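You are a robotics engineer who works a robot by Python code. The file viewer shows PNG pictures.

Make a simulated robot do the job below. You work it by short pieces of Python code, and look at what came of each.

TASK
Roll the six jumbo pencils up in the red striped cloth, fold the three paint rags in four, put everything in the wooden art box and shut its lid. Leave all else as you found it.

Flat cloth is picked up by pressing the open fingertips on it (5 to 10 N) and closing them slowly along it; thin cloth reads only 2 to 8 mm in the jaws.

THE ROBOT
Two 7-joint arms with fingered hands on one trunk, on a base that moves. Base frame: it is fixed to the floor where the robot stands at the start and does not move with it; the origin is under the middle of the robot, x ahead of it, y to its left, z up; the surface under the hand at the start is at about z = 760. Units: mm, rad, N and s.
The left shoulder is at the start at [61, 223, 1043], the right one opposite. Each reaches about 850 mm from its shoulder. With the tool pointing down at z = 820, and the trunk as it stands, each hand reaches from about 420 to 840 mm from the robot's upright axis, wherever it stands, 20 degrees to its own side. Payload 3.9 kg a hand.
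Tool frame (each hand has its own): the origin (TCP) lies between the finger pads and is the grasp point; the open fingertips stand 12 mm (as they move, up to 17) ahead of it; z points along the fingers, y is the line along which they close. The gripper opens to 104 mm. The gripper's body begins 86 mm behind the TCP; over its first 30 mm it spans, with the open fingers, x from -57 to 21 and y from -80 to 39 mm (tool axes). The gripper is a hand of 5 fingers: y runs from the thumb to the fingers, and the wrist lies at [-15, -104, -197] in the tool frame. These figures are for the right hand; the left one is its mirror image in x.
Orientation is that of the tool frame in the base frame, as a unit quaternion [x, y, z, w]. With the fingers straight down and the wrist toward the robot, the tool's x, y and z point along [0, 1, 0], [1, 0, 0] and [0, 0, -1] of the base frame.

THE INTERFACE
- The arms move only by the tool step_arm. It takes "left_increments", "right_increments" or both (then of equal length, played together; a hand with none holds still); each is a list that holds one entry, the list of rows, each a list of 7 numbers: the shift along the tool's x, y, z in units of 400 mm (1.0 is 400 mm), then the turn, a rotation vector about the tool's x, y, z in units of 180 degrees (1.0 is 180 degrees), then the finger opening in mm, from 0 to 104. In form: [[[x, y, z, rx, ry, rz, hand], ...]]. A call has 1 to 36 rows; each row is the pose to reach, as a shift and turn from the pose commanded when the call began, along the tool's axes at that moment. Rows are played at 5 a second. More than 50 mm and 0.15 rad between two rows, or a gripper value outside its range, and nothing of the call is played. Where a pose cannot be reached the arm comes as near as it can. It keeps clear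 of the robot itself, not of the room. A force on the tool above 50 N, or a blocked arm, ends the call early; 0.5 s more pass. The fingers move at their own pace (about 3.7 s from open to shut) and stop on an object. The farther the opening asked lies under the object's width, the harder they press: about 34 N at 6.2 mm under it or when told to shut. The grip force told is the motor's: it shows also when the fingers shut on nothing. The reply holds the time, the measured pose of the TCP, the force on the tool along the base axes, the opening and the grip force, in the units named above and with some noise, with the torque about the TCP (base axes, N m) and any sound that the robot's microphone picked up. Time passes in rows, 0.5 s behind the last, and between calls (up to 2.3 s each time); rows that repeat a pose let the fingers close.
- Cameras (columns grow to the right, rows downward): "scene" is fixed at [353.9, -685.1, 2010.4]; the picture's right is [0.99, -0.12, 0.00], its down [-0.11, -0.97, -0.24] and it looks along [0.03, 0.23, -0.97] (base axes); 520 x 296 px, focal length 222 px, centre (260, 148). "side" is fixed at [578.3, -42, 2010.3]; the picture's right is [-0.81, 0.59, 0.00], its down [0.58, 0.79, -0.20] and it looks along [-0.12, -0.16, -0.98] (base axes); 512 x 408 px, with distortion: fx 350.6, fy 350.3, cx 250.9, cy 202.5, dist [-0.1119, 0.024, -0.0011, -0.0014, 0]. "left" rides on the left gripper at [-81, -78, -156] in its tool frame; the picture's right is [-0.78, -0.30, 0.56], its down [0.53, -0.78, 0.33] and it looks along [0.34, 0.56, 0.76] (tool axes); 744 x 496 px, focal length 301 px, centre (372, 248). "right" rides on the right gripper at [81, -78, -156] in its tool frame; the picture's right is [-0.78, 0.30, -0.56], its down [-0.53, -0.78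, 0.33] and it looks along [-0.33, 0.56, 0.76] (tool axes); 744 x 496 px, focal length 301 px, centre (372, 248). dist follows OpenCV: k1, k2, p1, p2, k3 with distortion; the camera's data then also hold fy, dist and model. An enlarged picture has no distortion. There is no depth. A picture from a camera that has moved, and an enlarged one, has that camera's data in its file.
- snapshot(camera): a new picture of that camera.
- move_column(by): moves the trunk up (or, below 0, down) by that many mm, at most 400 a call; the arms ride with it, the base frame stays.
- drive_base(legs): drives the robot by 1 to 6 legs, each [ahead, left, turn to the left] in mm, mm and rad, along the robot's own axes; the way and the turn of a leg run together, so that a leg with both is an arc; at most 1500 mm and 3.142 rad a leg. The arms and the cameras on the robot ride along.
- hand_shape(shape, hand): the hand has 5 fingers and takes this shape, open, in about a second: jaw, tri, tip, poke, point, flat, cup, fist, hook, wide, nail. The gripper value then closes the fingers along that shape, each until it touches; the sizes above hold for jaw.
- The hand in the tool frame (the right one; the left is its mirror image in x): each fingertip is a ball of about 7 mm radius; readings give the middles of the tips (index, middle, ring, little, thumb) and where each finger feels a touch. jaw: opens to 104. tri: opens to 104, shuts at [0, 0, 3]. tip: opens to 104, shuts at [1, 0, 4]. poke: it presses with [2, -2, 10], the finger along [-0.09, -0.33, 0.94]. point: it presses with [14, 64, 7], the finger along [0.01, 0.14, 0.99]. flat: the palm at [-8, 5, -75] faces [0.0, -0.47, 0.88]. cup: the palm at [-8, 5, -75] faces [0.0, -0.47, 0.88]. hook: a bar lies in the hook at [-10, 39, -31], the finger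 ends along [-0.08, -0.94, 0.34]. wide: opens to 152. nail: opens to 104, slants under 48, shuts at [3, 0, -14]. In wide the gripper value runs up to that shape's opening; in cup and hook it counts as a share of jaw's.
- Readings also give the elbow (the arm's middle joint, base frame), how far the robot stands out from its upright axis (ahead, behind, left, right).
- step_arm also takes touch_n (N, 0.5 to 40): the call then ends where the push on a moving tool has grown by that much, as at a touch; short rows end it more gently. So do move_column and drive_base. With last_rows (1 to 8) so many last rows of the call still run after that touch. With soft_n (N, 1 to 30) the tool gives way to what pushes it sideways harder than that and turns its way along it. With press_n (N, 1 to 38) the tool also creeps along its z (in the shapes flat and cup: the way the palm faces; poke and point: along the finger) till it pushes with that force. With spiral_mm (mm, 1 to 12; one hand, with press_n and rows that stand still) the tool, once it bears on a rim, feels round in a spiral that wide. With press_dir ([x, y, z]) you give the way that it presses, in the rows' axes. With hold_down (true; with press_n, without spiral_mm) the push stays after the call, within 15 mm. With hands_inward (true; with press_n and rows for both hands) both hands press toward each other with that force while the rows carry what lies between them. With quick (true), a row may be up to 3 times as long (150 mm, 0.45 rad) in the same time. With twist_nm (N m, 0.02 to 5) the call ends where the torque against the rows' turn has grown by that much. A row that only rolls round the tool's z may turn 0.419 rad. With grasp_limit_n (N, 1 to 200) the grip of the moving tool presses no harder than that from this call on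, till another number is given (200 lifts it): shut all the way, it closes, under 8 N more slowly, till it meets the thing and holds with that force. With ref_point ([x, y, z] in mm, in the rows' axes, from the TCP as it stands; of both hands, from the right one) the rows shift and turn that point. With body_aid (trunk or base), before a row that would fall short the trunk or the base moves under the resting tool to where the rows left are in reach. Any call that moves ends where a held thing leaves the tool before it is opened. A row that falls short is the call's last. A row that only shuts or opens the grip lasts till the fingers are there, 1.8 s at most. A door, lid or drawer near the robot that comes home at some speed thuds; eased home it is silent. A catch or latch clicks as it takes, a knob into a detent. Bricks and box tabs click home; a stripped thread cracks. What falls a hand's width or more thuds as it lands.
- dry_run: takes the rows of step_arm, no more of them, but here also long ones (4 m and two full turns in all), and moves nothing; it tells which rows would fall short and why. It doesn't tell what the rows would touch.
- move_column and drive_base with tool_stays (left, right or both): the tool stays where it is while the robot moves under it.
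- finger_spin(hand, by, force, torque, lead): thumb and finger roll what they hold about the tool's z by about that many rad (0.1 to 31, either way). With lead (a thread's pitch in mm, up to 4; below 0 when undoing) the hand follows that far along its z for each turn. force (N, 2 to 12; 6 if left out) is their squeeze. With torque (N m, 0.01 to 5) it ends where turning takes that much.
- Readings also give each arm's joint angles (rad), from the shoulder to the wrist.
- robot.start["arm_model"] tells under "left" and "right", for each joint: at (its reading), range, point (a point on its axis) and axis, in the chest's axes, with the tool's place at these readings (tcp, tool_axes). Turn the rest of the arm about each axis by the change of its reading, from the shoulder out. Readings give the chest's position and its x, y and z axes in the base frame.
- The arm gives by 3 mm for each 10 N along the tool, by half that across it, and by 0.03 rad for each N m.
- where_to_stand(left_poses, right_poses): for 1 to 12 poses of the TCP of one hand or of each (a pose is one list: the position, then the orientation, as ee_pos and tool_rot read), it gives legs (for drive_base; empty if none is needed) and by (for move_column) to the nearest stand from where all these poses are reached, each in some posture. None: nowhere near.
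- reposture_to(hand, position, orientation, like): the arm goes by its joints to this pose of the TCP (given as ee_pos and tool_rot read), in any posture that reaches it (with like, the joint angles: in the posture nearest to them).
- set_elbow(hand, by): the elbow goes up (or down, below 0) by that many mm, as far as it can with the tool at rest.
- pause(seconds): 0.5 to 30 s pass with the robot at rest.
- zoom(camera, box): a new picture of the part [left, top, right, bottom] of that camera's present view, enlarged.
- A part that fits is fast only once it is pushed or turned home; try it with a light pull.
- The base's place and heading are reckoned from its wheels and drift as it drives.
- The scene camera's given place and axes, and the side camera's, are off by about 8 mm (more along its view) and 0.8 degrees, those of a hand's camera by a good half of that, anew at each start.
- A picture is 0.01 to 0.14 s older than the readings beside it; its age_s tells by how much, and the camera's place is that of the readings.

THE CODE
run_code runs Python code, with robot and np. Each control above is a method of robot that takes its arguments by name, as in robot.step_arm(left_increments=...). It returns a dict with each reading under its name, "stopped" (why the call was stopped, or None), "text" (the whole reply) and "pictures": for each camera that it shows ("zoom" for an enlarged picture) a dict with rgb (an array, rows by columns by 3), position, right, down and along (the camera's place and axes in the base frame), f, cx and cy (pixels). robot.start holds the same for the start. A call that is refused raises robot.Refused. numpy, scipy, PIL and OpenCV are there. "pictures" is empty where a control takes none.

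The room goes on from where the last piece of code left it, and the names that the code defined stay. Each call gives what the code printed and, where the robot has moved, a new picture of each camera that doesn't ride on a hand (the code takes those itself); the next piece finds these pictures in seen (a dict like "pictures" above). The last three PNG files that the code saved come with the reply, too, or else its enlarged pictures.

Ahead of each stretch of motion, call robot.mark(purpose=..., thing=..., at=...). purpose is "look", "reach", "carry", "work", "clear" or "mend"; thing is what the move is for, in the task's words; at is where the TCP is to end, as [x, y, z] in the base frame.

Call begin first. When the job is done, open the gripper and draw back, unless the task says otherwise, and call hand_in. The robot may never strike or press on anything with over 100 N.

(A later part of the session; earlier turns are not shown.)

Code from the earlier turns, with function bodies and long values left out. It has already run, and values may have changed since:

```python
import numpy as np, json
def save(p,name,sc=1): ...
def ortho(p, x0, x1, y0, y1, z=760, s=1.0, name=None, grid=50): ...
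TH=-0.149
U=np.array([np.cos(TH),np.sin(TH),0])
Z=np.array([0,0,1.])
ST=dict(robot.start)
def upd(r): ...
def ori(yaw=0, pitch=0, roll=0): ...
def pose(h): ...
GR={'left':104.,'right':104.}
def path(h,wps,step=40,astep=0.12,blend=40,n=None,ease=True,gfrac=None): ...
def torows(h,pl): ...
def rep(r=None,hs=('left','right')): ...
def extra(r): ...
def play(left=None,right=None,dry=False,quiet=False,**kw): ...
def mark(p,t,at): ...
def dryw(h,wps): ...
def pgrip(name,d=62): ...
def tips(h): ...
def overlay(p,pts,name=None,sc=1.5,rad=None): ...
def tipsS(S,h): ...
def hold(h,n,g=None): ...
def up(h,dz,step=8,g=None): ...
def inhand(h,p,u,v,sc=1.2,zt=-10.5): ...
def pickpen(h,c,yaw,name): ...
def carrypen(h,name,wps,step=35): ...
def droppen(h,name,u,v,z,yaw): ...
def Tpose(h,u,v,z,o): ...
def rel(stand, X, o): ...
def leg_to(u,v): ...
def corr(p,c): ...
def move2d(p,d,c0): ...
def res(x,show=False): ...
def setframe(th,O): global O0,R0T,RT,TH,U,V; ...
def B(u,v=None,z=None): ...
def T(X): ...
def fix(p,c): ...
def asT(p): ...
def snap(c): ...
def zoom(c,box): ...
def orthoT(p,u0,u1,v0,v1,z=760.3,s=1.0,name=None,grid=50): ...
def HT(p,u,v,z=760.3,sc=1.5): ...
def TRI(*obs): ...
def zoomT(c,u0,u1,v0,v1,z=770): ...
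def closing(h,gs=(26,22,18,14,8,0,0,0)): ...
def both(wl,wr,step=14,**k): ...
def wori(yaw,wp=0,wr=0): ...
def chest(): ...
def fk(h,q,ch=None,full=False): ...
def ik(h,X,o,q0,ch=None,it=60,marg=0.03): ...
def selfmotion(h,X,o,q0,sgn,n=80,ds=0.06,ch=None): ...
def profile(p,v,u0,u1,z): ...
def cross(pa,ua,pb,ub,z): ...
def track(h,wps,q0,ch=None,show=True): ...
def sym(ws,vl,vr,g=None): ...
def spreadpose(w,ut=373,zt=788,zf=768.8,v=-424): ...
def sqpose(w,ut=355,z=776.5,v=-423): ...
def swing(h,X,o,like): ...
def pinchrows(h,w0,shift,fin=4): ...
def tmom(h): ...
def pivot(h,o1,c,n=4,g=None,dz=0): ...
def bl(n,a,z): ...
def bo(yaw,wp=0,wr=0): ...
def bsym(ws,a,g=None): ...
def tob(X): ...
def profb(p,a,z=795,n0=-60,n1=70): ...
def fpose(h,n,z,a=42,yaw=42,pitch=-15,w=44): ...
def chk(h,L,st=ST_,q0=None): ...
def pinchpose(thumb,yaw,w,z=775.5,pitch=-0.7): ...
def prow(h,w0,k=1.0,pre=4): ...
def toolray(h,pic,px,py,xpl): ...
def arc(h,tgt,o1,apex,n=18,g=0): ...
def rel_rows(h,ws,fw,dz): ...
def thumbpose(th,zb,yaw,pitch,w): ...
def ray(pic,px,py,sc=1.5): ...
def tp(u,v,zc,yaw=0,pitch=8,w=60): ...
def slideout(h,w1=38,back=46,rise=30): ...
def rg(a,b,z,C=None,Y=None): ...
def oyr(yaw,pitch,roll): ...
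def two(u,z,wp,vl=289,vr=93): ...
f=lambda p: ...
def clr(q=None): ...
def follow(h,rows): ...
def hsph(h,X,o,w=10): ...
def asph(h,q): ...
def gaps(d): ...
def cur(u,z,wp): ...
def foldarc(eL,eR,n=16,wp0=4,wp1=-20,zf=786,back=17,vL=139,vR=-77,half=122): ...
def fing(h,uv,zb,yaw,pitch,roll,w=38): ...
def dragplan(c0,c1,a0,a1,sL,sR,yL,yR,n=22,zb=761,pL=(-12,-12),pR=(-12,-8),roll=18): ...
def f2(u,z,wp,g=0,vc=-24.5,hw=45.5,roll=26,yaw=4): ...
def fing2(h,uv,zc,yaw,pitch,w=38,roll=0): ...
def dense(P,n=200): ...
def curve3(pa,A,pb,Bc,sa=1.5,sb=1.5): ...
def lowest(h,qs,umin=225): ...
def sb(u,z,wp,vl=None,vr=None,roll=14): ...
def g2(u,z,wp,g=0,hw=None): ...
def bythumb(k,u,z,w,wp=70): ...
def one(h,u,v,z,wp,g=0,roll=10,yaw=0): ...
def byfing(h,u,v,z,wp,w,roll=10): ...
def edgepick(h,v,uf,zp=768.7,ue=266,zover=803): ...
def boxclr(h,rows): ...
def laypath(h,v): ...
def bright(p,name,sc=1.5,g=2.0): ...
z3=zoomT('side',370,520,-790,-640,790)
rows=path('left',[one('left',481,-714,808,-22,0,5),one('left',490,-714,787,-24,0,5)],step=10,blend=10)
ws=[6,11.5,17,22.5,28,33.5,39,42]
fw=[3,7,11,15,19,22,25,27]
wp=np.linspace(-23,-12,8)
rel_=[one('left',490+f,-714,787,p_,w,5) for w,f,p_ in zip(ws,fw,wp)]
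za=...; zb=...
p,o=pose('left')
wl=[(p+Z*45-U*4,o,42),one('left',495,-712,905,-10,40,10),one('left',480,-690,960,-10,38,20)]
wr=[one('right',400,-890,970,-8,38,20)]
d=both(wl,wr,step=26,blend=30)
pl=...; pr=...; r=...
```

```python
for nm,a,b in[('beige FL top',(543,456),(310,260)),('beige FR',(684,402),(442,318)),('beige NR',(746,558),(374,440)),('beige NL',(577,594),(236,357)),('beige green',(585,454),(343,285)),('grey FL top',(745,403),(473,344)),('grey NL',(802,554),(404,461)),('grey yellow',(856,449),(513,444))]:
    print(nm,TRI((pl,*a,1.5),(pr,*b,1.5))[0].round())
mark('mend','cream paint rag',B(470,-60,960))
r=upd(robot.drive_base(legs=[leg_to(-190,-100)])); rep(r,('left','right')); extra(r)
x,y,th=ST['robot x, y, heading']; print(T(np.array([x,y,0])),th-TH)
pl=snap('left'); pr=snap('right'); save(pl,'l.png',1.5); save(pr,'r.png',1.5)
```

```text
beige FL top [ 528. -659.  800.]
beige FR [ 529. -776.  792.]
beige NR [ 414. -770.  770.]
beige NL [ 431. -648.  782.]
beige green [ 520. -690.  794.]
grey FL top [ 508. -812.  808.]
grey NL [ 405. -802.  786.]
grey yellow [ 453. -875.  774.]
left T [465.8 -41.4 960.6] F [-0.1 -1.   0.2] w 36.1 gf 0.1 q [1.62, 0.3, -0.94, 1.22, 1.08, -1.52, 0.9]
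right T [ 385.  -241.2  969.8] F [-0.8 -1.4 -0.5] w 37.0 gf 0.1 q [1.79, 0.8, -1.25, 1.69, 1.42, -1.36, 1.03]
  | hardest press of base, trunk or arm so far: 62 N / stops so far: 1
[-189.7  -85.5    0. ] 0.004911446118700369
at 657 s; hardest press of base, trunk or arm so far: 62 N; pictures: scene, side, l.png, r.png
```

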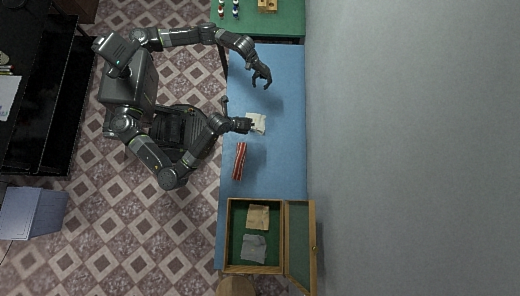

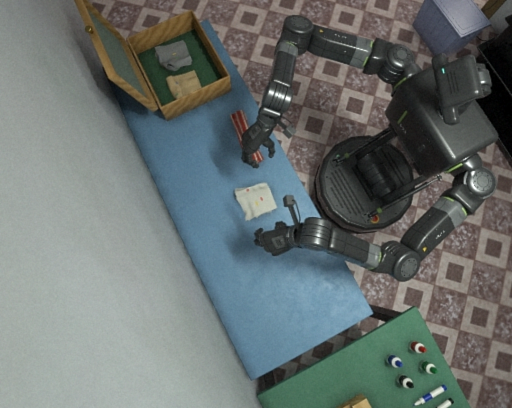

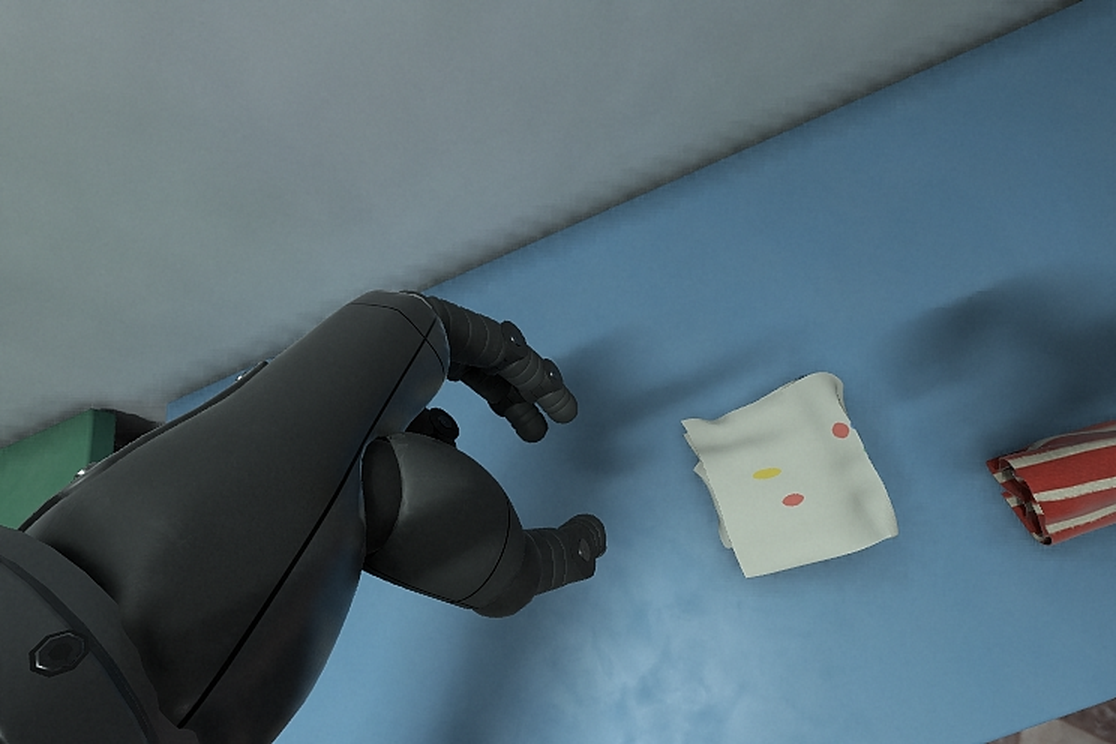

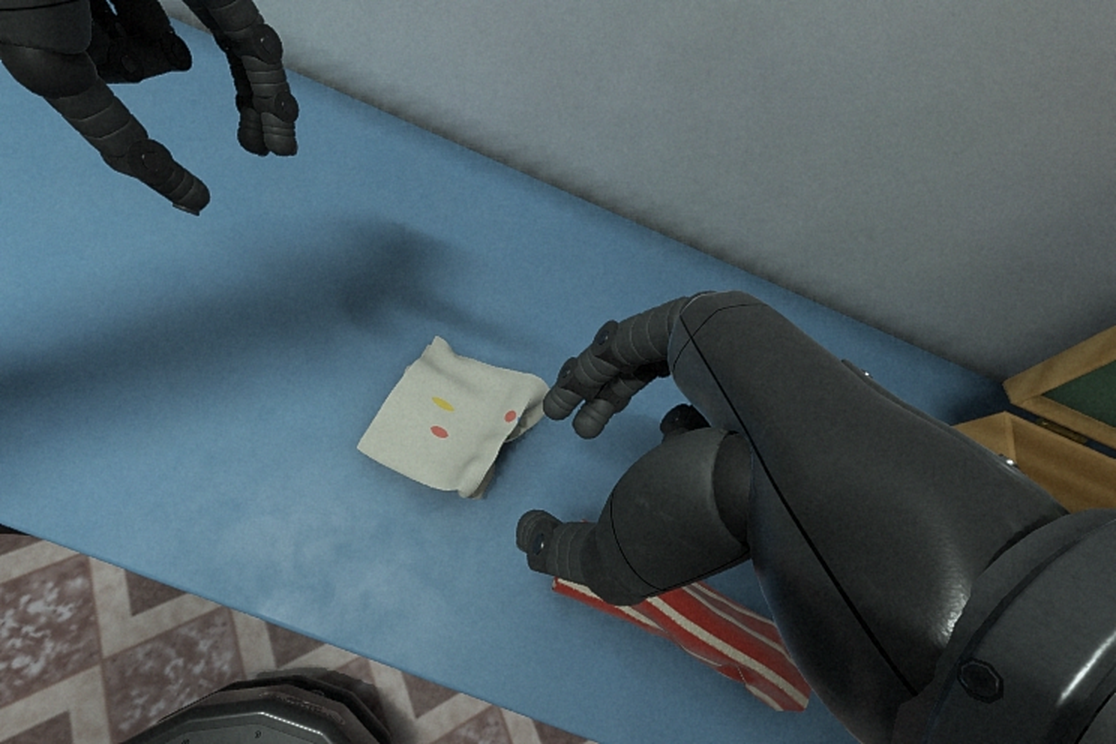

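```python
NL=TRI((pl,746,578,1.5),(pr,357,447,1.5))[0]; FL=TRI((pl,682,420,1.5),(pr,436,336,1.5))[0]
print('NL',NL,'FL',FL,'red',TRI((pl,793,500,1.5),(pr,439,432,1.5))[0],'yellow',TRI((pl,766,474,1.5),(pr,443,405,1.5))[0],'red2',TRI((pl,841,430,1.5),(pr,510,416,1.5))[0],'NR',TRI((pl,897,533,1.5),(pr,462,492,1.5))[0])
print('edge',HT(pr,0,524,759),HT(pr,300,634,759),HT(pr,598,742,759),HT(pl,1100,702,759))
za=zoom('left',[430,230,640,400]); zb=zoom('right',[220,205,400,345]); save(za,'l.png',1.5); save(zb,'r.png',1.5)
z3=zoomT('scene',370,530,-260,-110,780); save(z3,'z.png',1.5)
```

```text
NL [ 388.2 -113.7  775.7] FL [ 508.1 -124.2  764.1] red [ 422.6 -166.7  779.7] yellow [ 445.4 -159.6  777.5] red2 [ 452.8 -215.   795.5] NR [ 383.  -204.5  805. ]
edge [260.7  71.6 759. ] [ 260.3 -138.4  759. ] [ 260.6 -364.7  759. ] [ 260.5 -270.8  759. ]
at 657 s; hardest press of base, trunk or arm so far: 62 N; pictures: l.png, r.png, z.png
```

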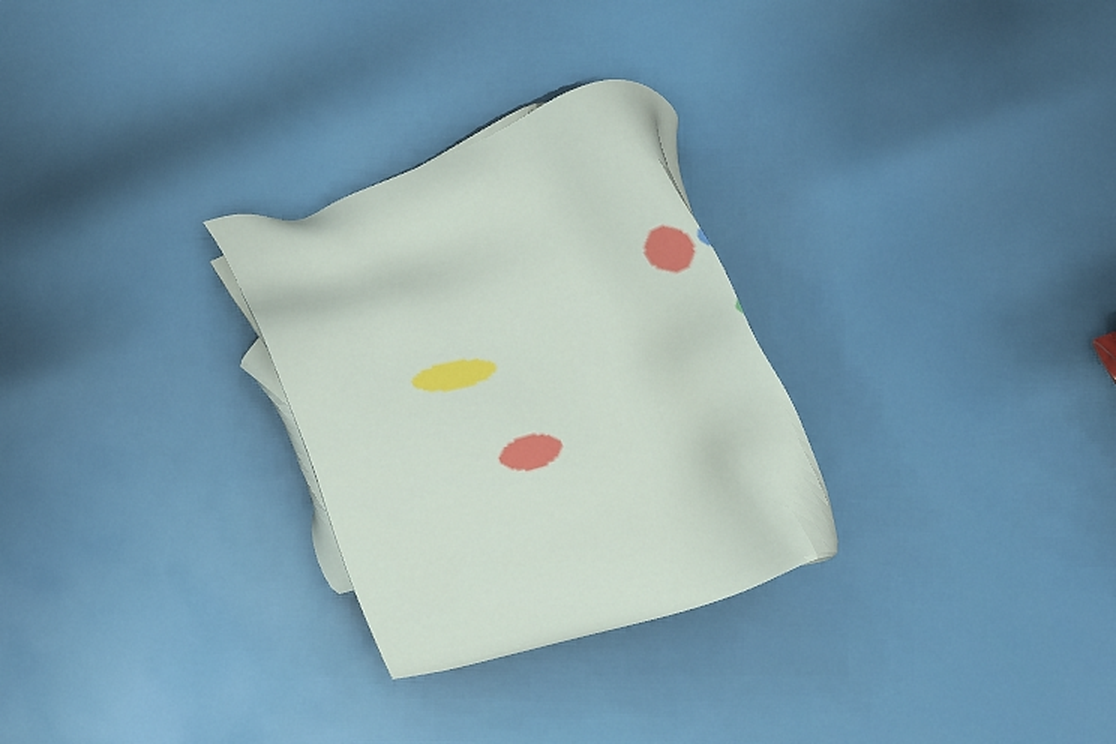

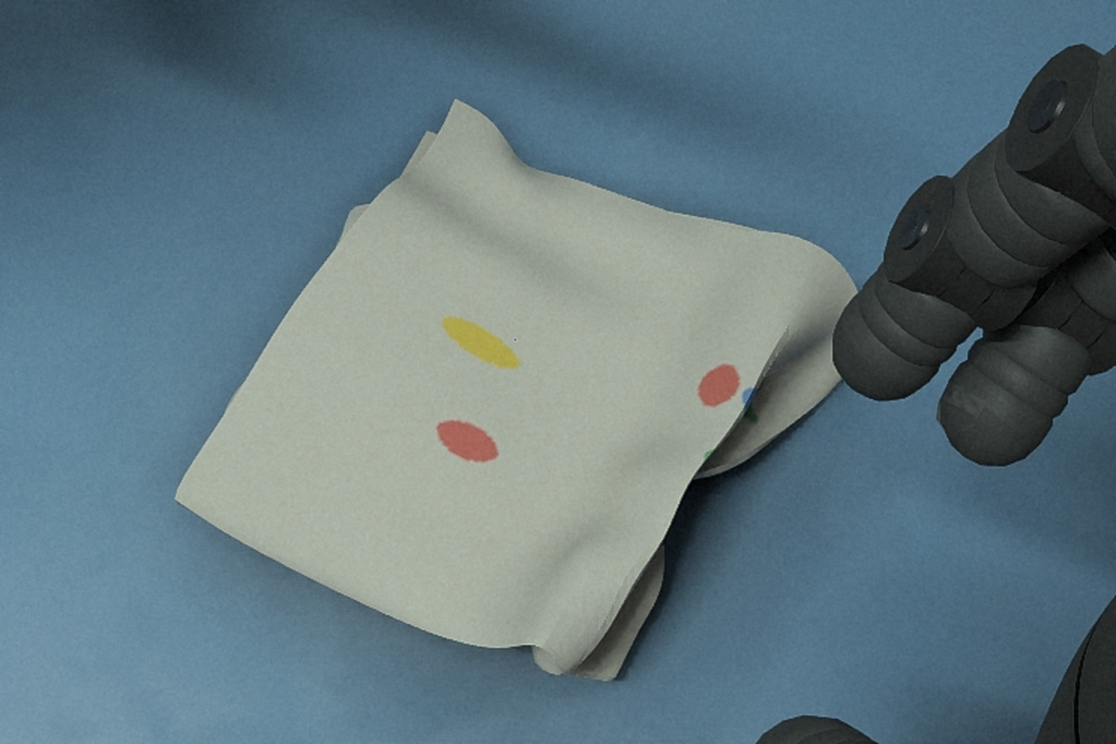

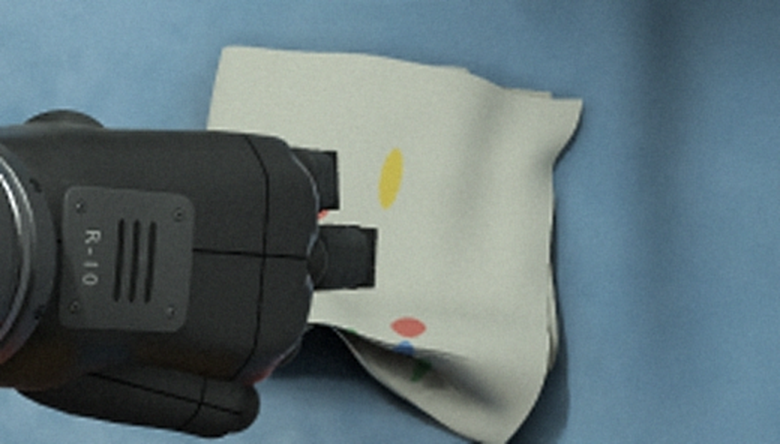

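```python
def turnplan(yL,yR,rL,rR,pL,pR,w=24,n=20,vc=-72,zb=760):
    vv=np.ones(n); vv[0]=.4; vv[1]=.75; vv[-1]=.3; vv[-2]=.65; ts=np.r_[0,np.cumsum(vv)/vv.sum()]; d=dict(left=[],right=[])
    c0=np.array([444,-156.]); c1=np.array([268,vc]); cm=np.array([420,vc+5]); a0=np.degrees(np.arctan2(-8,84)); L=42.2; f=lambda x,t:x[0]+(x[1]-x[0])*t
    for t in ts:
        c=(1-t)**2*c0+2*t*(1-t)*cm+t*t*c1; ta=min(1,t/0.85); ta=0.5*ta+0.5*(0.5-0.5*np.cos(np.pi*ta)); a=np.radians(a0+(90-a0)*ta); ax=np.array([np.cos(a),np.sin(a)])
        d['left'].append(fing('left',c+ax*L,zb,f(yL,ta),f(pL,t),f(rL,ta),w)); d['right'].append(fing('right',c-ax*L,zb,f(yR,ta),f(pR,t),f(rR,ta),w))
    return d
for yl,yr,rl,rr in[(-40,-10,28,28),(-50,-20,25,25),(-35,0,32,32),(-45,-15,32,20)]:
    d=turnplan((yl,-4),(yr,4),(rl,28),(rr,28),(-16,-14),(-14,-14))
    e=[max(ik(h,X,o,q)[1] for (X,o,g),q in zip(d[h],follow(h,d[h]))) for h in d]
    print(yl,yr,rl,rr,gaps(d)[::2],np.round(e,1),follow('left',d['left'])[0].round(2),follow('right',d['right'])[0].round(2))
```

```text
-40 -10 28 28 [6, 9, 17, 27, 31, 37, 35, 32, 30, 30, 30] [20.8  0.2] [ 1.5 -0.1 -1.   0.4  1.4 -1.3 -0.1] [ 1.5  0.6 -1.4  1.7  1.  -1.1  1.5]
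-50 -20 25 25 [15, 18, 25, 28, 32, 31, 31, 30, 30, 30, 30] [190.5   0.2] [ 1.5 -0.1 -1.   0.4  1.4 -1.4 -0.3] [ 1.5  0.6 -1.4  1.7  0.9 -1.2  1.7]
-35 0 32 32 [1, 4, 12, 24, 30, 36, 38, 35, 30, 30, 30] [190.5   0.2] [ 1.5 -0.1 -0.9  0.4  1.4 -1.2 -0. ] [ 1.4  0.7 -1.4  1.6  1.2 -0.9  1.2]
-45 -15 32 20 [8, 11, 19, 26, 31, 34, 32, 31, 30, 30, 30] [35.   0.2] [ 1.5 -0.1 -0.9  0.4  1.4 -1.3 -0.2] [ 1.5  0.6 -1.5  1.7  1.  -1.2  1.6]
at 657 s; hardest press of base, trunk or arm so far: 62 N; pictures: none, as the robot has not moved
```

```python
W3_=77; c0=np.array([442.5,-161.]); c1=np.array([269,-75.]); cm=np.array([415,-72.]); n=20
vv=np.ones(n); vv[0]=.4; vv[1]=.75; vv[-1]=.3; vv[-2]=.65; ts=np.r_[0,np.cumsum(vv)/vv.sum()]; DR=[]
for t in ts:
    c=(1-t)**2*c0+2*t*(1-t)*cm+t*t*c1; ta=min(1,t/0.92); ta=0.7*ta+0.3*(0.5-0.5*np.cos(np.pi*ta))
    DR.append((B(c[0],c[1],772.5),ori(-5+96*ta,-0.7),W3_))
apR=path('right',[(DR[0][0]+Z*70,DR[0][1],W3_),(DR[0][0]+Z*25,None,None),(DR[0][0],None,None)],step=20,blend=25)
apL=path('left',[one('left',420,40,930,5,50,24)],step=20,n=len(apR))
d=dict(left=apL+[apL[-1]]*len(DR),right=apR+DR); print(len(d['left']),gaps(d))
print([q.round(2).tolist() for q in follow('right',d['right'])[len(apR)::7]])
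r=play(**d,dry=True)
```

```text
35 [116, 103, 91, 82, 75, 71, 71, 75, 72, 68, 71, 73, 76, 77, 77, 76, 75, 76, 79, 86, 95, 104, 112, 103, 98, 95, 90, 86, 84, 85, 88, 93, 101, 107, 110]
[[1.6, 0.41, -1.59, 1.48, 0.84, -1.26, 1.28], [1.6, 0.45, -1.6, 1.54, 1.03, -0.98, 0.75], [1.58, 0.48, -1.56, 1.56, 1.57, -0.88, -0.25]]
DRY every row is in reach
left fingertips at the last pose, as now bent (base frame): [[443.0, -37.0, 932.0], [446.0, -21.0, 925.0], [415.0, 23.0, 969.0], [416.0, 36.0, 971.0], [392.0, -21.0, 925.0]]
right fingertips at the last pose, as now bent (base frame): [[247.0, -89.0, 768.0], [265.0, -91.0, 768.0], [277.0, -125.0, 828.0], [287.0, -127.0, 835.0], [249.0, -142.0, 770.0]]
at 657 s; hardest press of base, trunk or arm so far: 62 N; pictures: scene, side
```

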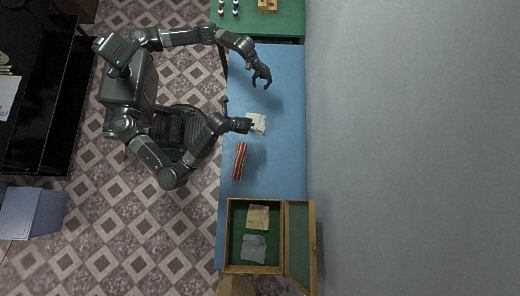

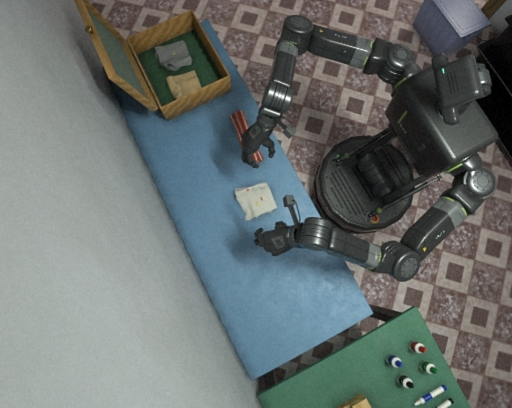

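```python
mark('mend','cream paint rag',DR[0][0])
r=play(left=apL,right=apR); print(T(tips('right')).round(1).tolist())
pl=snap('left'); pr=snap('right'); save(pl,'l.png',1.5); save(pr,'r.png',1.5)
```

```text
| left joints allow a turn about the tool's z of: [2.443, -2.443] / right joints allow a turn about the tool's z of: [1.571, -1.92] / hardest press of base, trunk or arm so far: 62 N / stops so far: 1
left T [420.1  40.7 929.8] F [-1.1 -0.4 -0.1] w 47.7 gf 0.0 q [1.34, 0.68, -0.83, 1.77, 0.98, -1.31, 0.99]
right T [ 442.9 -158.6  773.7] F [ 0.7 -0.7  2.2] w 43.3 gf 1.5 q [1.6, 0.41, -1.58, 1.48, 0.83, -1.27, 1.28]
[[472.5, -153.0, 769.6], [470.6, -168.1, 770.7], [435.7, -183.4, 834.5], [433.4, -194.0, 840.5], [416.1, -155.1, 770.9]]
at 661 s; hardest press of base, trunk or arm so far: 62 N; pictures: scene, side, l.png, r.png
```

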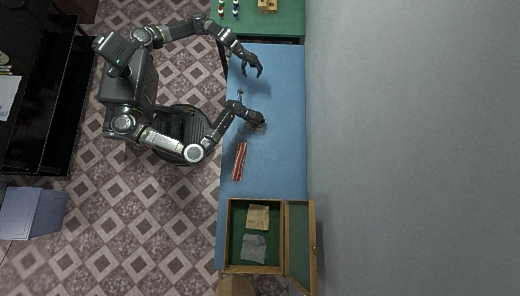

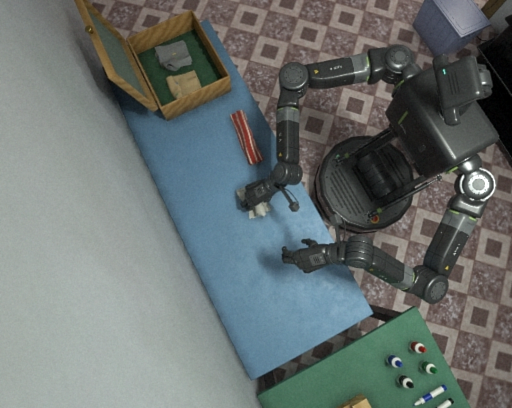

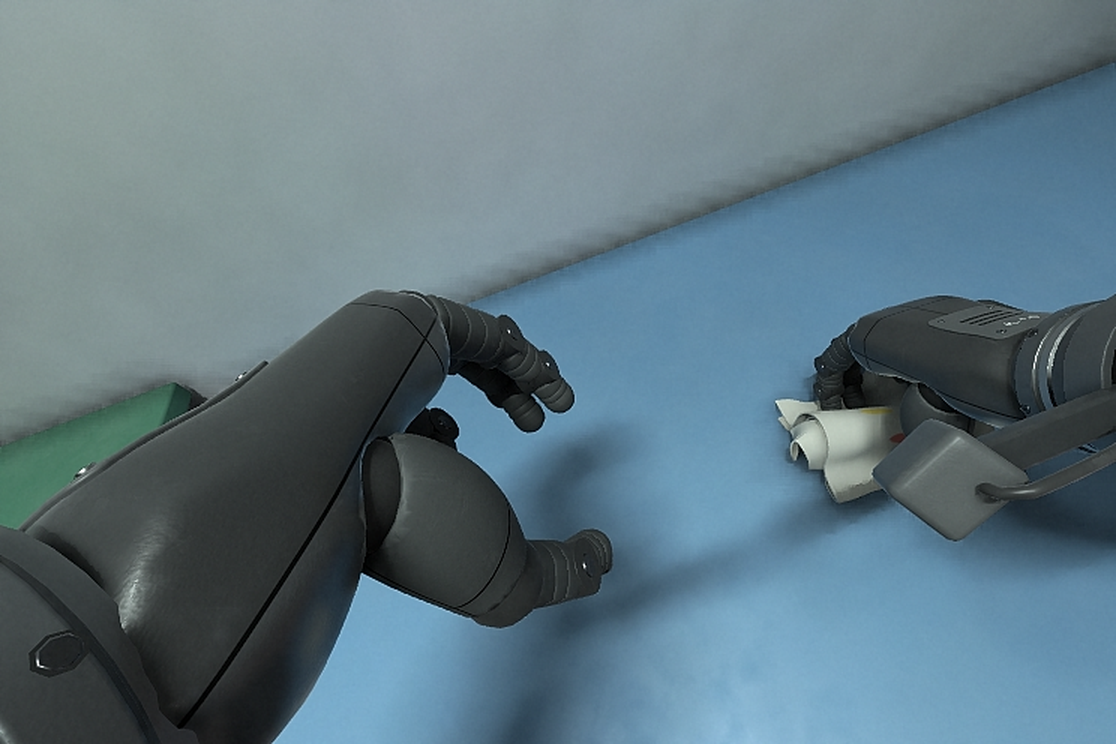

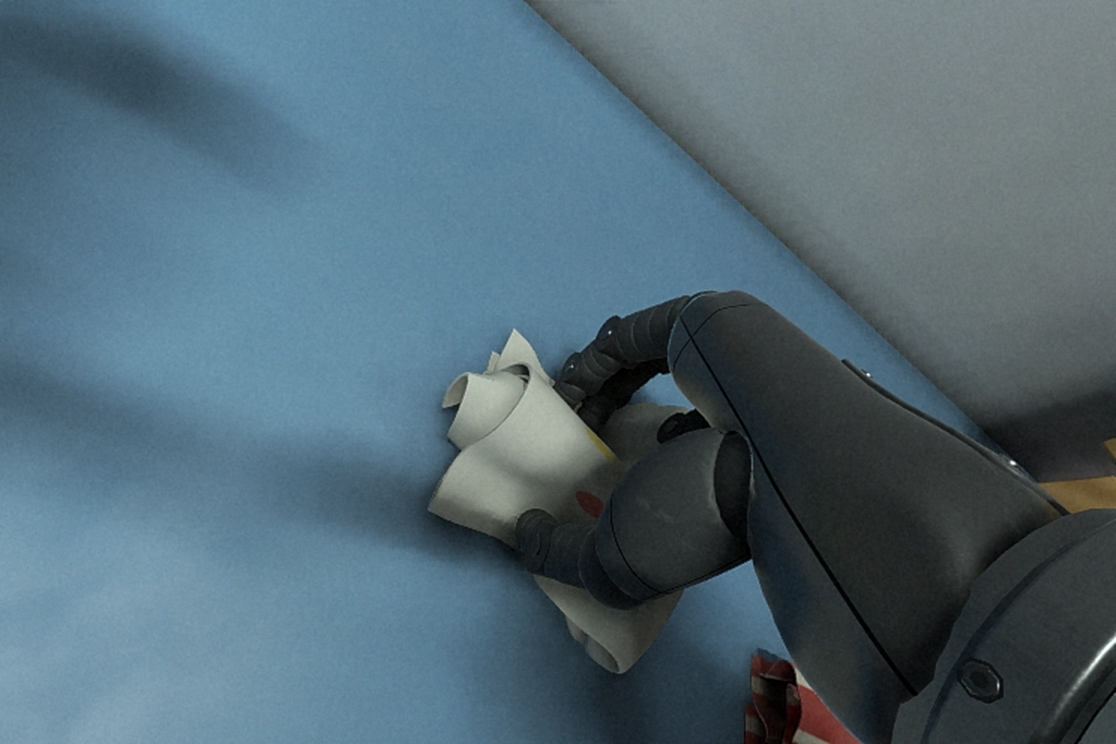

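```python
print([round(x[2]) for x in apR],[T(x[0]).round().tolist() for x in apR][-5:],GR)
print(r['text'])
```

```text
[40, 45, 49, 54, 58, 62, 67, 71, 76, 77, 77, 77, 77, 77] [[442.0, -161.0, 829.0], [442.0, -161.0, 811.0], [442.0, -161.0, 793.0], [442.0, -161.0, 779.0], [442.0, -161.0, 772.0]] {'left': 50.0, 'right': 77.0}
t: 661.4
left_ee_pos: [418.9, -23.5, 929.8]
left_tool_rot: [0.744, 0.634, -0.13, 0.168]
left_contact_force: [-1.1, -0.4, -0.1]
left_moment: [0.03, -0.11, 0.12]
left_width: 47.7
left_grasp_force: 0.0
left_shape: tri
left_fingertips: [[-8.6, 31.4, 4.0], [9.2, 32.1, 5.6], [24.3, -7.7, -55.1], [35.1, -7.9, -61.8], [-0.2, -33.0, 3.1]]
left_joint angles: [1.342, 0.679, -0.834, 1.768, 0.983, -1.314, 0.988]
left_elbow: [162.0, 308.0, 954.0]
right_ee_pos: [412.7, -224.0, 773.7]
right_tool_rot: [0.784, 0.621, -0.003, -0.003]
right_contact_force: [0.7, -0.7, 2.2]
right_moment: [0.02, -0.15, 0.04]
right_width: 43.3
right_grasp_force: 1.5
right_shape: tri
right_fingertips: [[8.1, 29.0, 3.8], [-7.1, 28.4, 2.8], [-25.4, -5.6, -60.7], [-36.2, -7.0, -66.7], [1.2, -27.0, 3.0]]
right_joint angles: [1.602, 0.412, -1.581, 1.48, 0.834, -1.267, 1.283]
right_elbow: [111.0, -445.0, 1000.0]
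left joints allow a turn about the tool's z of: [2.443, -2.443]
right joints allow a turn about the tool's z of: [1.571, -1.92]
trunk travel left (down, up): [-170.0, 222.0]
robot x, y, heading: [-202.7, -60.1, -0.14]
stands out: [700.0, 420.0, 500.0, 400.0]
chest position: [-179.0, -63.9, 1051.3]
chest axes: [[0.9742, -0.1401, -0.1768], [0.1422, 0.9898, -0.0006], [0.175, -0.0246, 0.9843]]
hardest press of base, trunk or arm so far: 62 N
stops so far: 1
at 661 s; hardest press of base, trunk or arm so far: 62 N; pictures: none, as the robot has not moved
```

```python
rr=robot.snapshot(camera='right'); print(rr['text'][:900])
pr=snap('right'); zb=zoom('right',[260,190,500,460]); save(zb,'r.png',1.5); za=zoom('left',[490,210,670,350]); save(za,'l.png',1.5)
z3=zoomT('side',360,530,-250,-90,780); save(z3,'z.png',1.5)
```

```text
taken
at 661 s; hardest press of base, trunk or arm so far: 62 N; pictures: r.png, l.png, z.png
```

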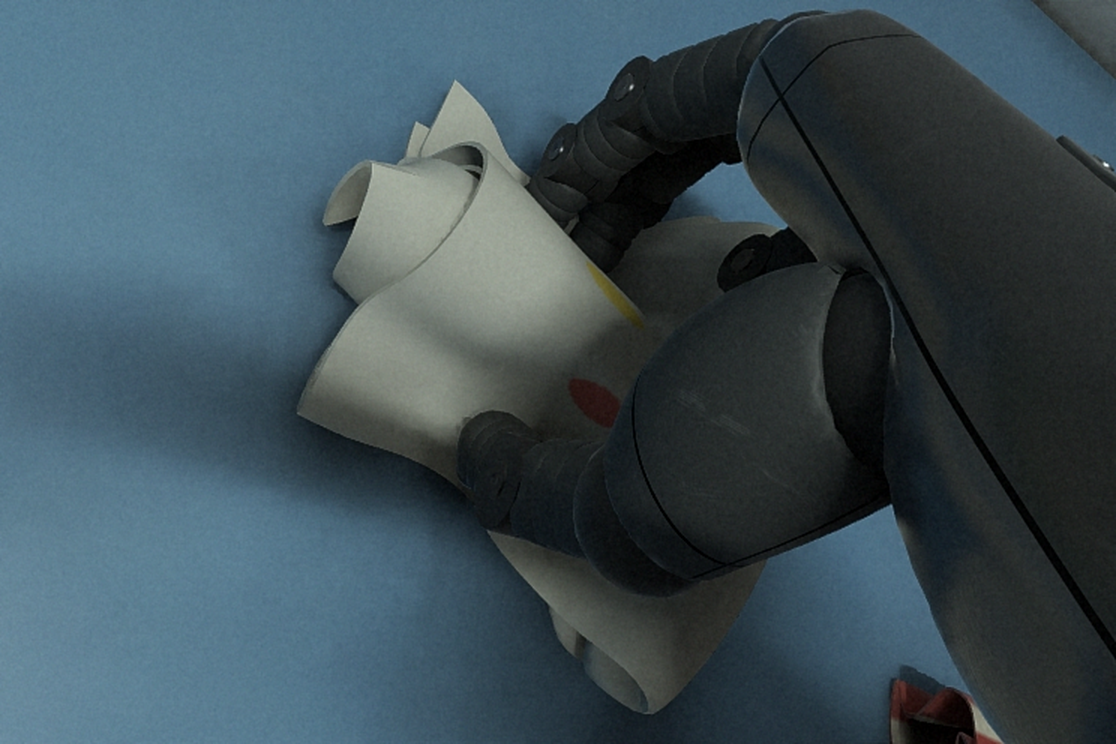

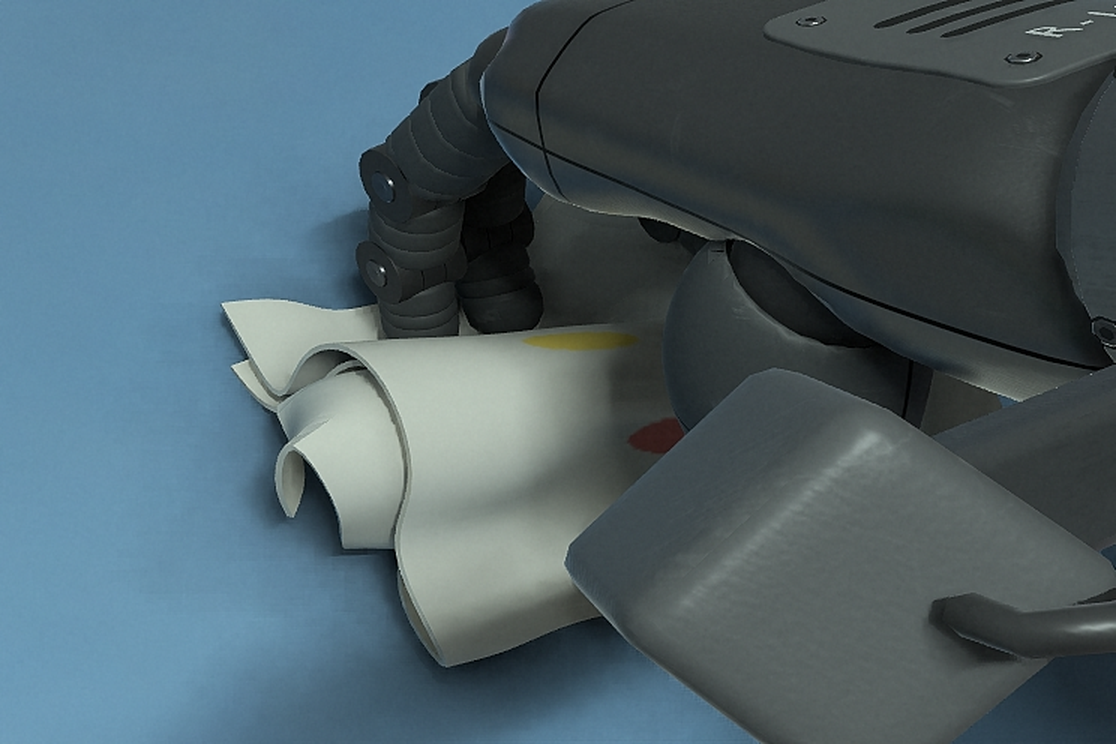

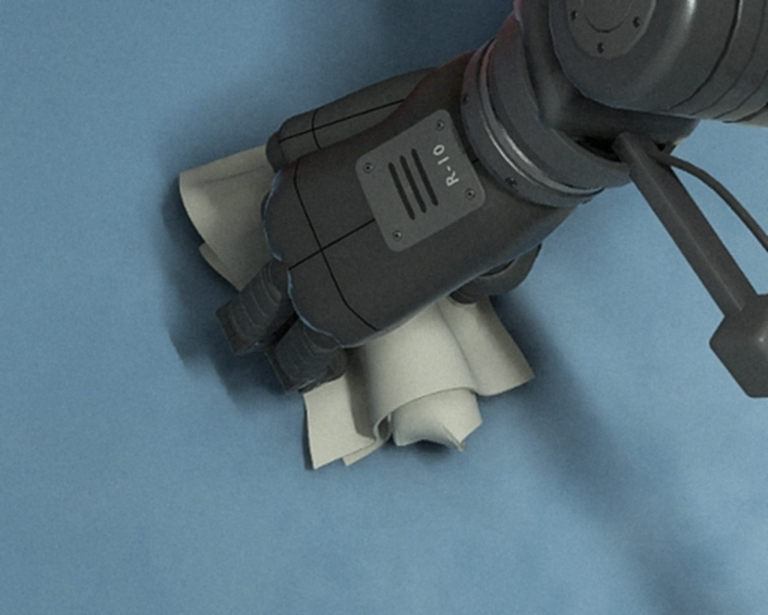

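```python
p,o=pose('right'); X=DR[0][0]+Z*0.3
rows=[(X,DR[0][1],w) for w in (80,80,80,80,80,80,80)]
mark('mend','cream paint rag',X)
r=play(right=rows); print(T(tips('right')).round(1).tolist())
zb=zoom('right',[260,190,500,460]); save(zb,'r.png',1.5); za=zoom('left',[490,210,670,350]); save(za,'l.png',1.5)
```

```text
| right joints allow a turn about the tool's z of: [1.571, -1.92] / hardest press of base, trunk or arm so far: 62 N / stops so far: 1
right T [ 442.6 -161.1  774.1] F [ 0.4 -0.7  4.4] w 79.8 gf 0.0 q [1.6, 0.42, -1.58, 1.49, 0.83, -1.26, 1.29]
[[488.7, -156.5, 769.7], [490.1, -173.2, 769.6], [433.8, -185.7, 828.8], [431.9, -197.1, 836.6], [394.7, -157.2, 771.5]]
at 663 s; hardest press of base, trunk or arm so far: 62 N; pictures: scene, side, r.png, l.png
```

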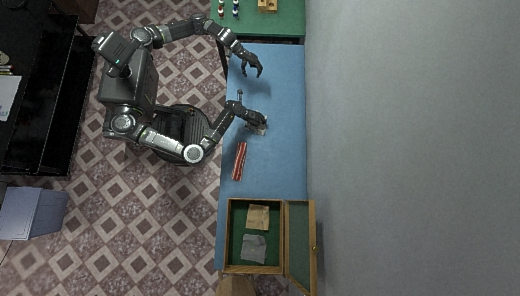

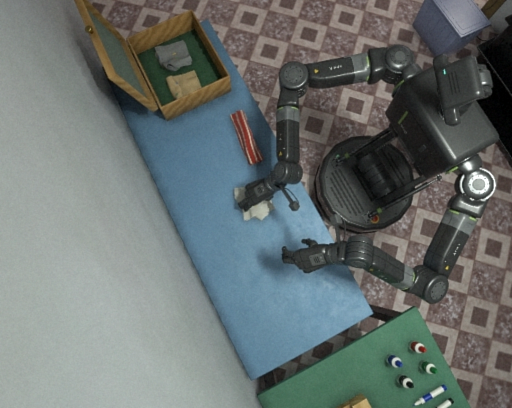

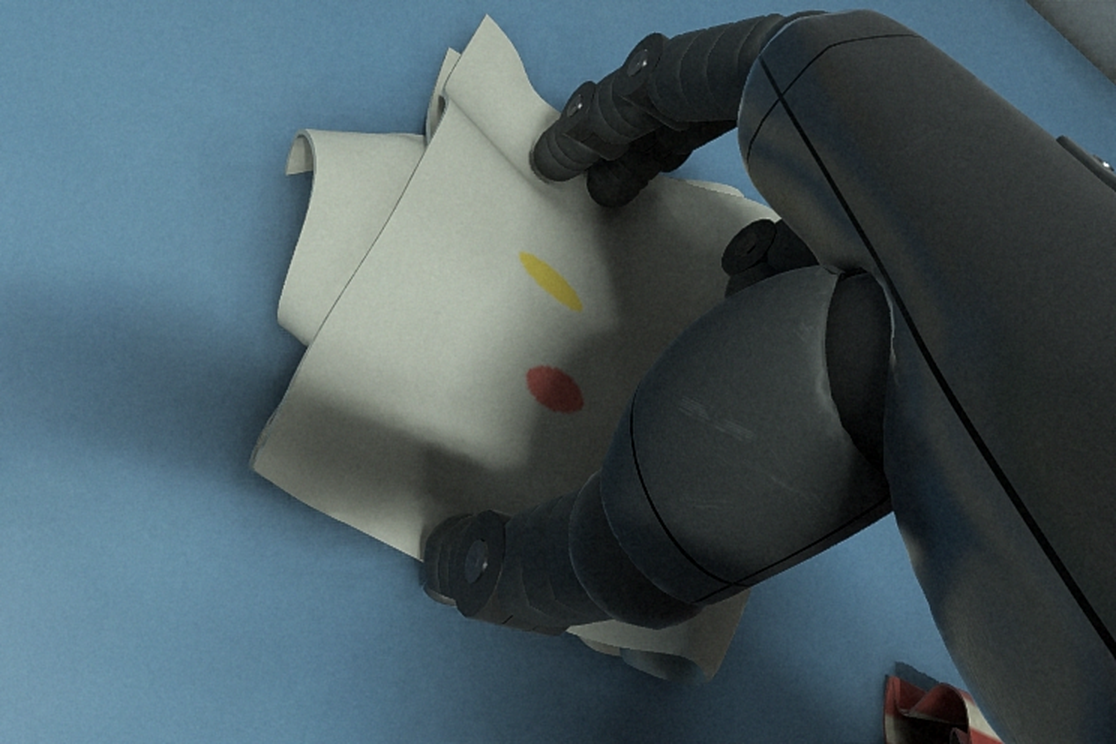

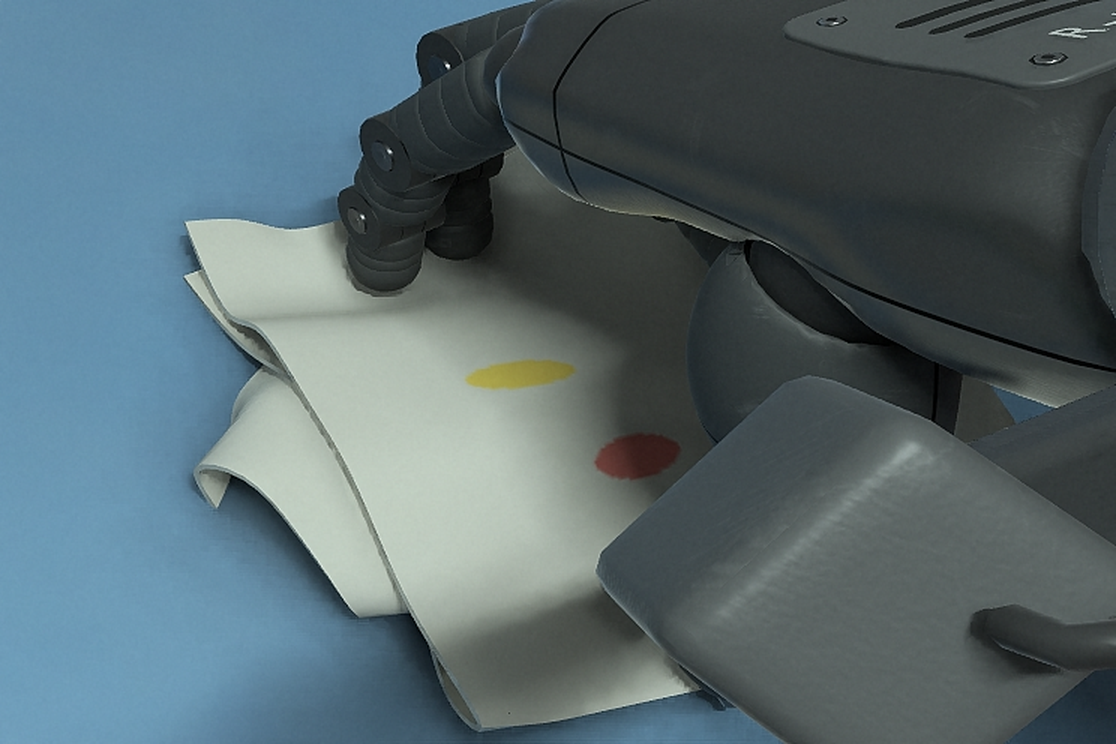

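```python
rows=[(X+Z*0.3,o,80) for X,o,w in DR]
mark('mend','cream paint rag',rows[-1][0])
r=play(right=rows,press_n=5.5); print(T(tips('right')).round(1).tolist())
pl=snap('left'); pr=snap('right'); save(pl,'l.png',1.5); save(pr,'r.png',1.5)
z3=zoomT('side',190,450,-200,40,770); save(z3,'z.png',1.5)
```

```text
| right joints allow a turn about the tool's z of: [3.142, -2.618] / hardest press of base, trunk or arm so far: 62 N / stops so far: 1
right T [269.  -73.9 773.7] F [ 1.3 -0.8  3.6] w 78.8 gf 0.0 q [1.48, 0.52, -1.46, 1.73, 1.62, -1.0, -0.46]
[[259.5, -27.5, 769.8], [277.3, -26.8, 769.8], [295.0, -80.6, 828.0], [306.6, -81.3, 835.7], [269.8, -121.9, 770.8]]
at 668 s; hardest press of base, trunk or arm so far: 62 N; pictures: scene, side, l.png, r.png, z.png
```

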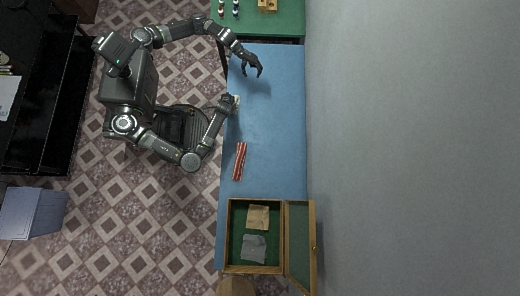

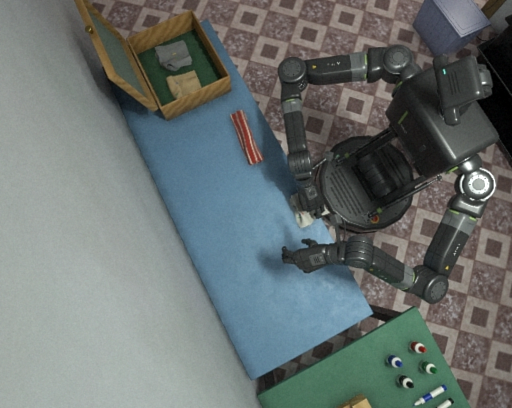

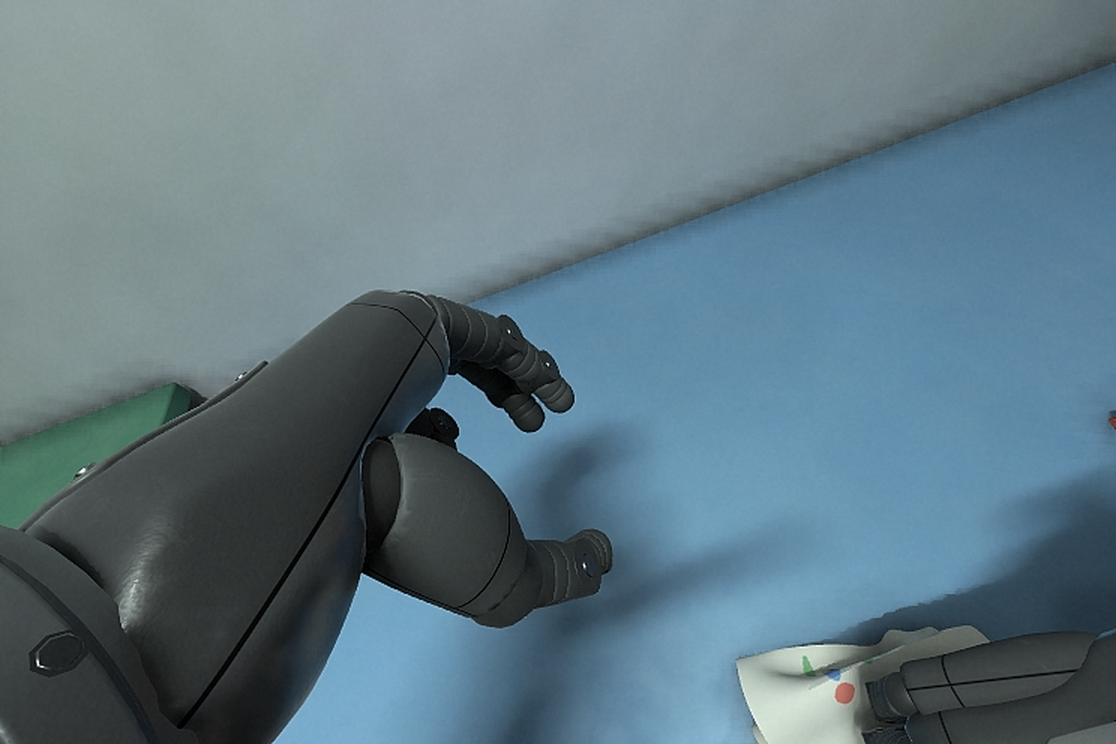

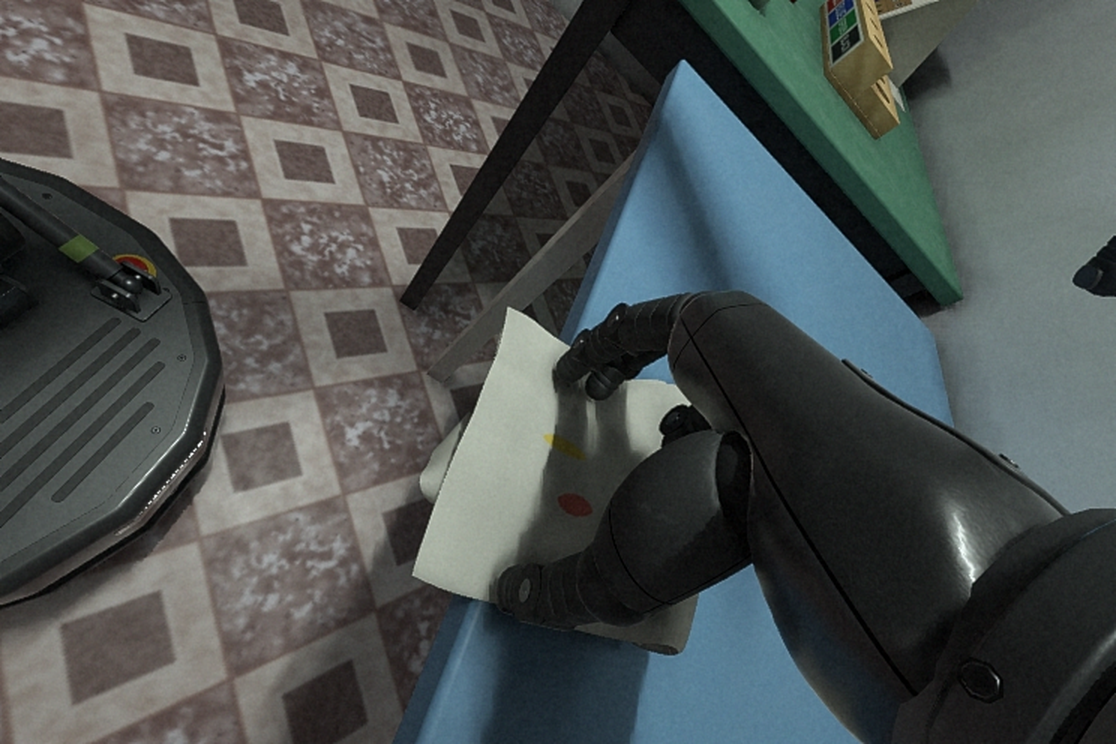

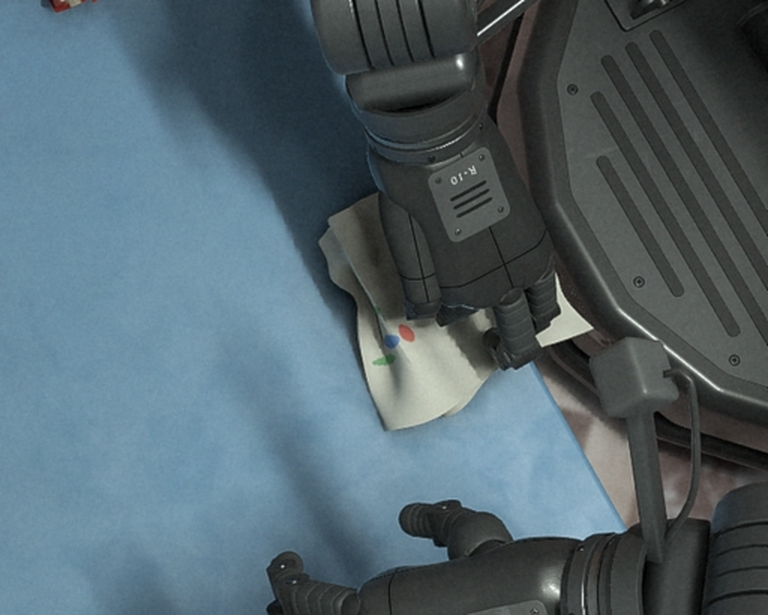

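```python
print(HT(pr,507,307,760).round(1),HT(pr,412,575,762).round(1))
VC2,HW2=-72,45
(pL,oL),(pR,oR)=pose('left'),pose('right')
wl=[g2(340,880,10,54,85)[0],g2(228,800,45,60,62)[0],g2(192,756,70,60)[0]]
wr=[(pR+Z*42,oR,78),(B(250,-118,832),oyr(45,8,14),68),g2(220,790,42,60,50)[1],g2(192,756,70,60)[1]]
d=both(wl,wr,step=30,astep=0.115,blend=25)
print(len(d['left']),gaps(d)); c=[clr(q) for q in follow('left',d['left'])]; print(min(c))
print([T(X+o.apply([0,-g/2-8,3])).round().tolist() for X,o,g in d['right']][2::3])
r=play(**d,dry=True)
if 'every row' in r['text'] and min(c)>35 and min(gaps(d))>20:
    mark('mend','cream paint rag',d['right'][-1][0])
    r=play(**d); print(clr())
    za=zoom('left',[315,230,555,390]); zb=zoom('right',[195,215,435,375]); save(za,'l.png',1.5); save(zb,'r.png',1.5)
    z3=zoomT('side',190,400,-170,30,770); save(z3,'z.png',1.5)
```

```text
[220.4 -11.4 760. ] [ 233.6 -130.8  762. ]
22 [96, 78, 58, 40, 28, 28, 38, 48, 52, 53, 55, 58, 61, 61, 63, 64, 61, 54, 48, 43, 39, 38]
75
[[261.0, -126.0, 814.0], [240.0, -138.0, 817.0], [221.0, -145.0, 822.0], [207.0, -138.0, 799.0], [198.0, -129.0, 776.0], [190.0, -122.0, 750.0], [182.0, -119.0, 723.0]]
DRY every row is in reach
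left fingertips at the last pose, as now bent (base frame): [[192.0, -70.0, 784.0], [203.0, -56.0, 783.0], [153.0, -5.0, 765.0], [154.0, 8.0, 765.0], [175.0, -55.0, 723.0]]
right fingertips at the last pose, as now bent (base frame): [[187.0, -138.0, 797.0], [192.0, -155.0, 796.0], [126.0, -190.0, 764.0], [123.0, -204.0, 764.0], [155.0, -150.0, 708.0]]
  | left joints allow a turn about the tool's z of: [4.538, -1.571] / right joints allow a turn about the tool's z of: [2.443, -1.222] / hardest press of base, trunk or arm so far: 62 N / stops so far: 1
left T [192.7 -25.9 755.4] F [-3.7  0.5 -2.2] w 60.1 gf 0.0 q [0.05, 0.71, -0.96, 2.09, -1.92, -0.76, 2.24]
right T [ 191.  -119.5  754.1] F [ 1.8 -2.9  1.5] w 60.1 gf 0.2 q [0.37, 0.73, -1.36, 2.08, -1.7, -1.02, 2.06]
228
at 674 s; hardest press of base, trunk or arm so far: 62 N; pictures: scene, side, l.png, r.png, z.png
```

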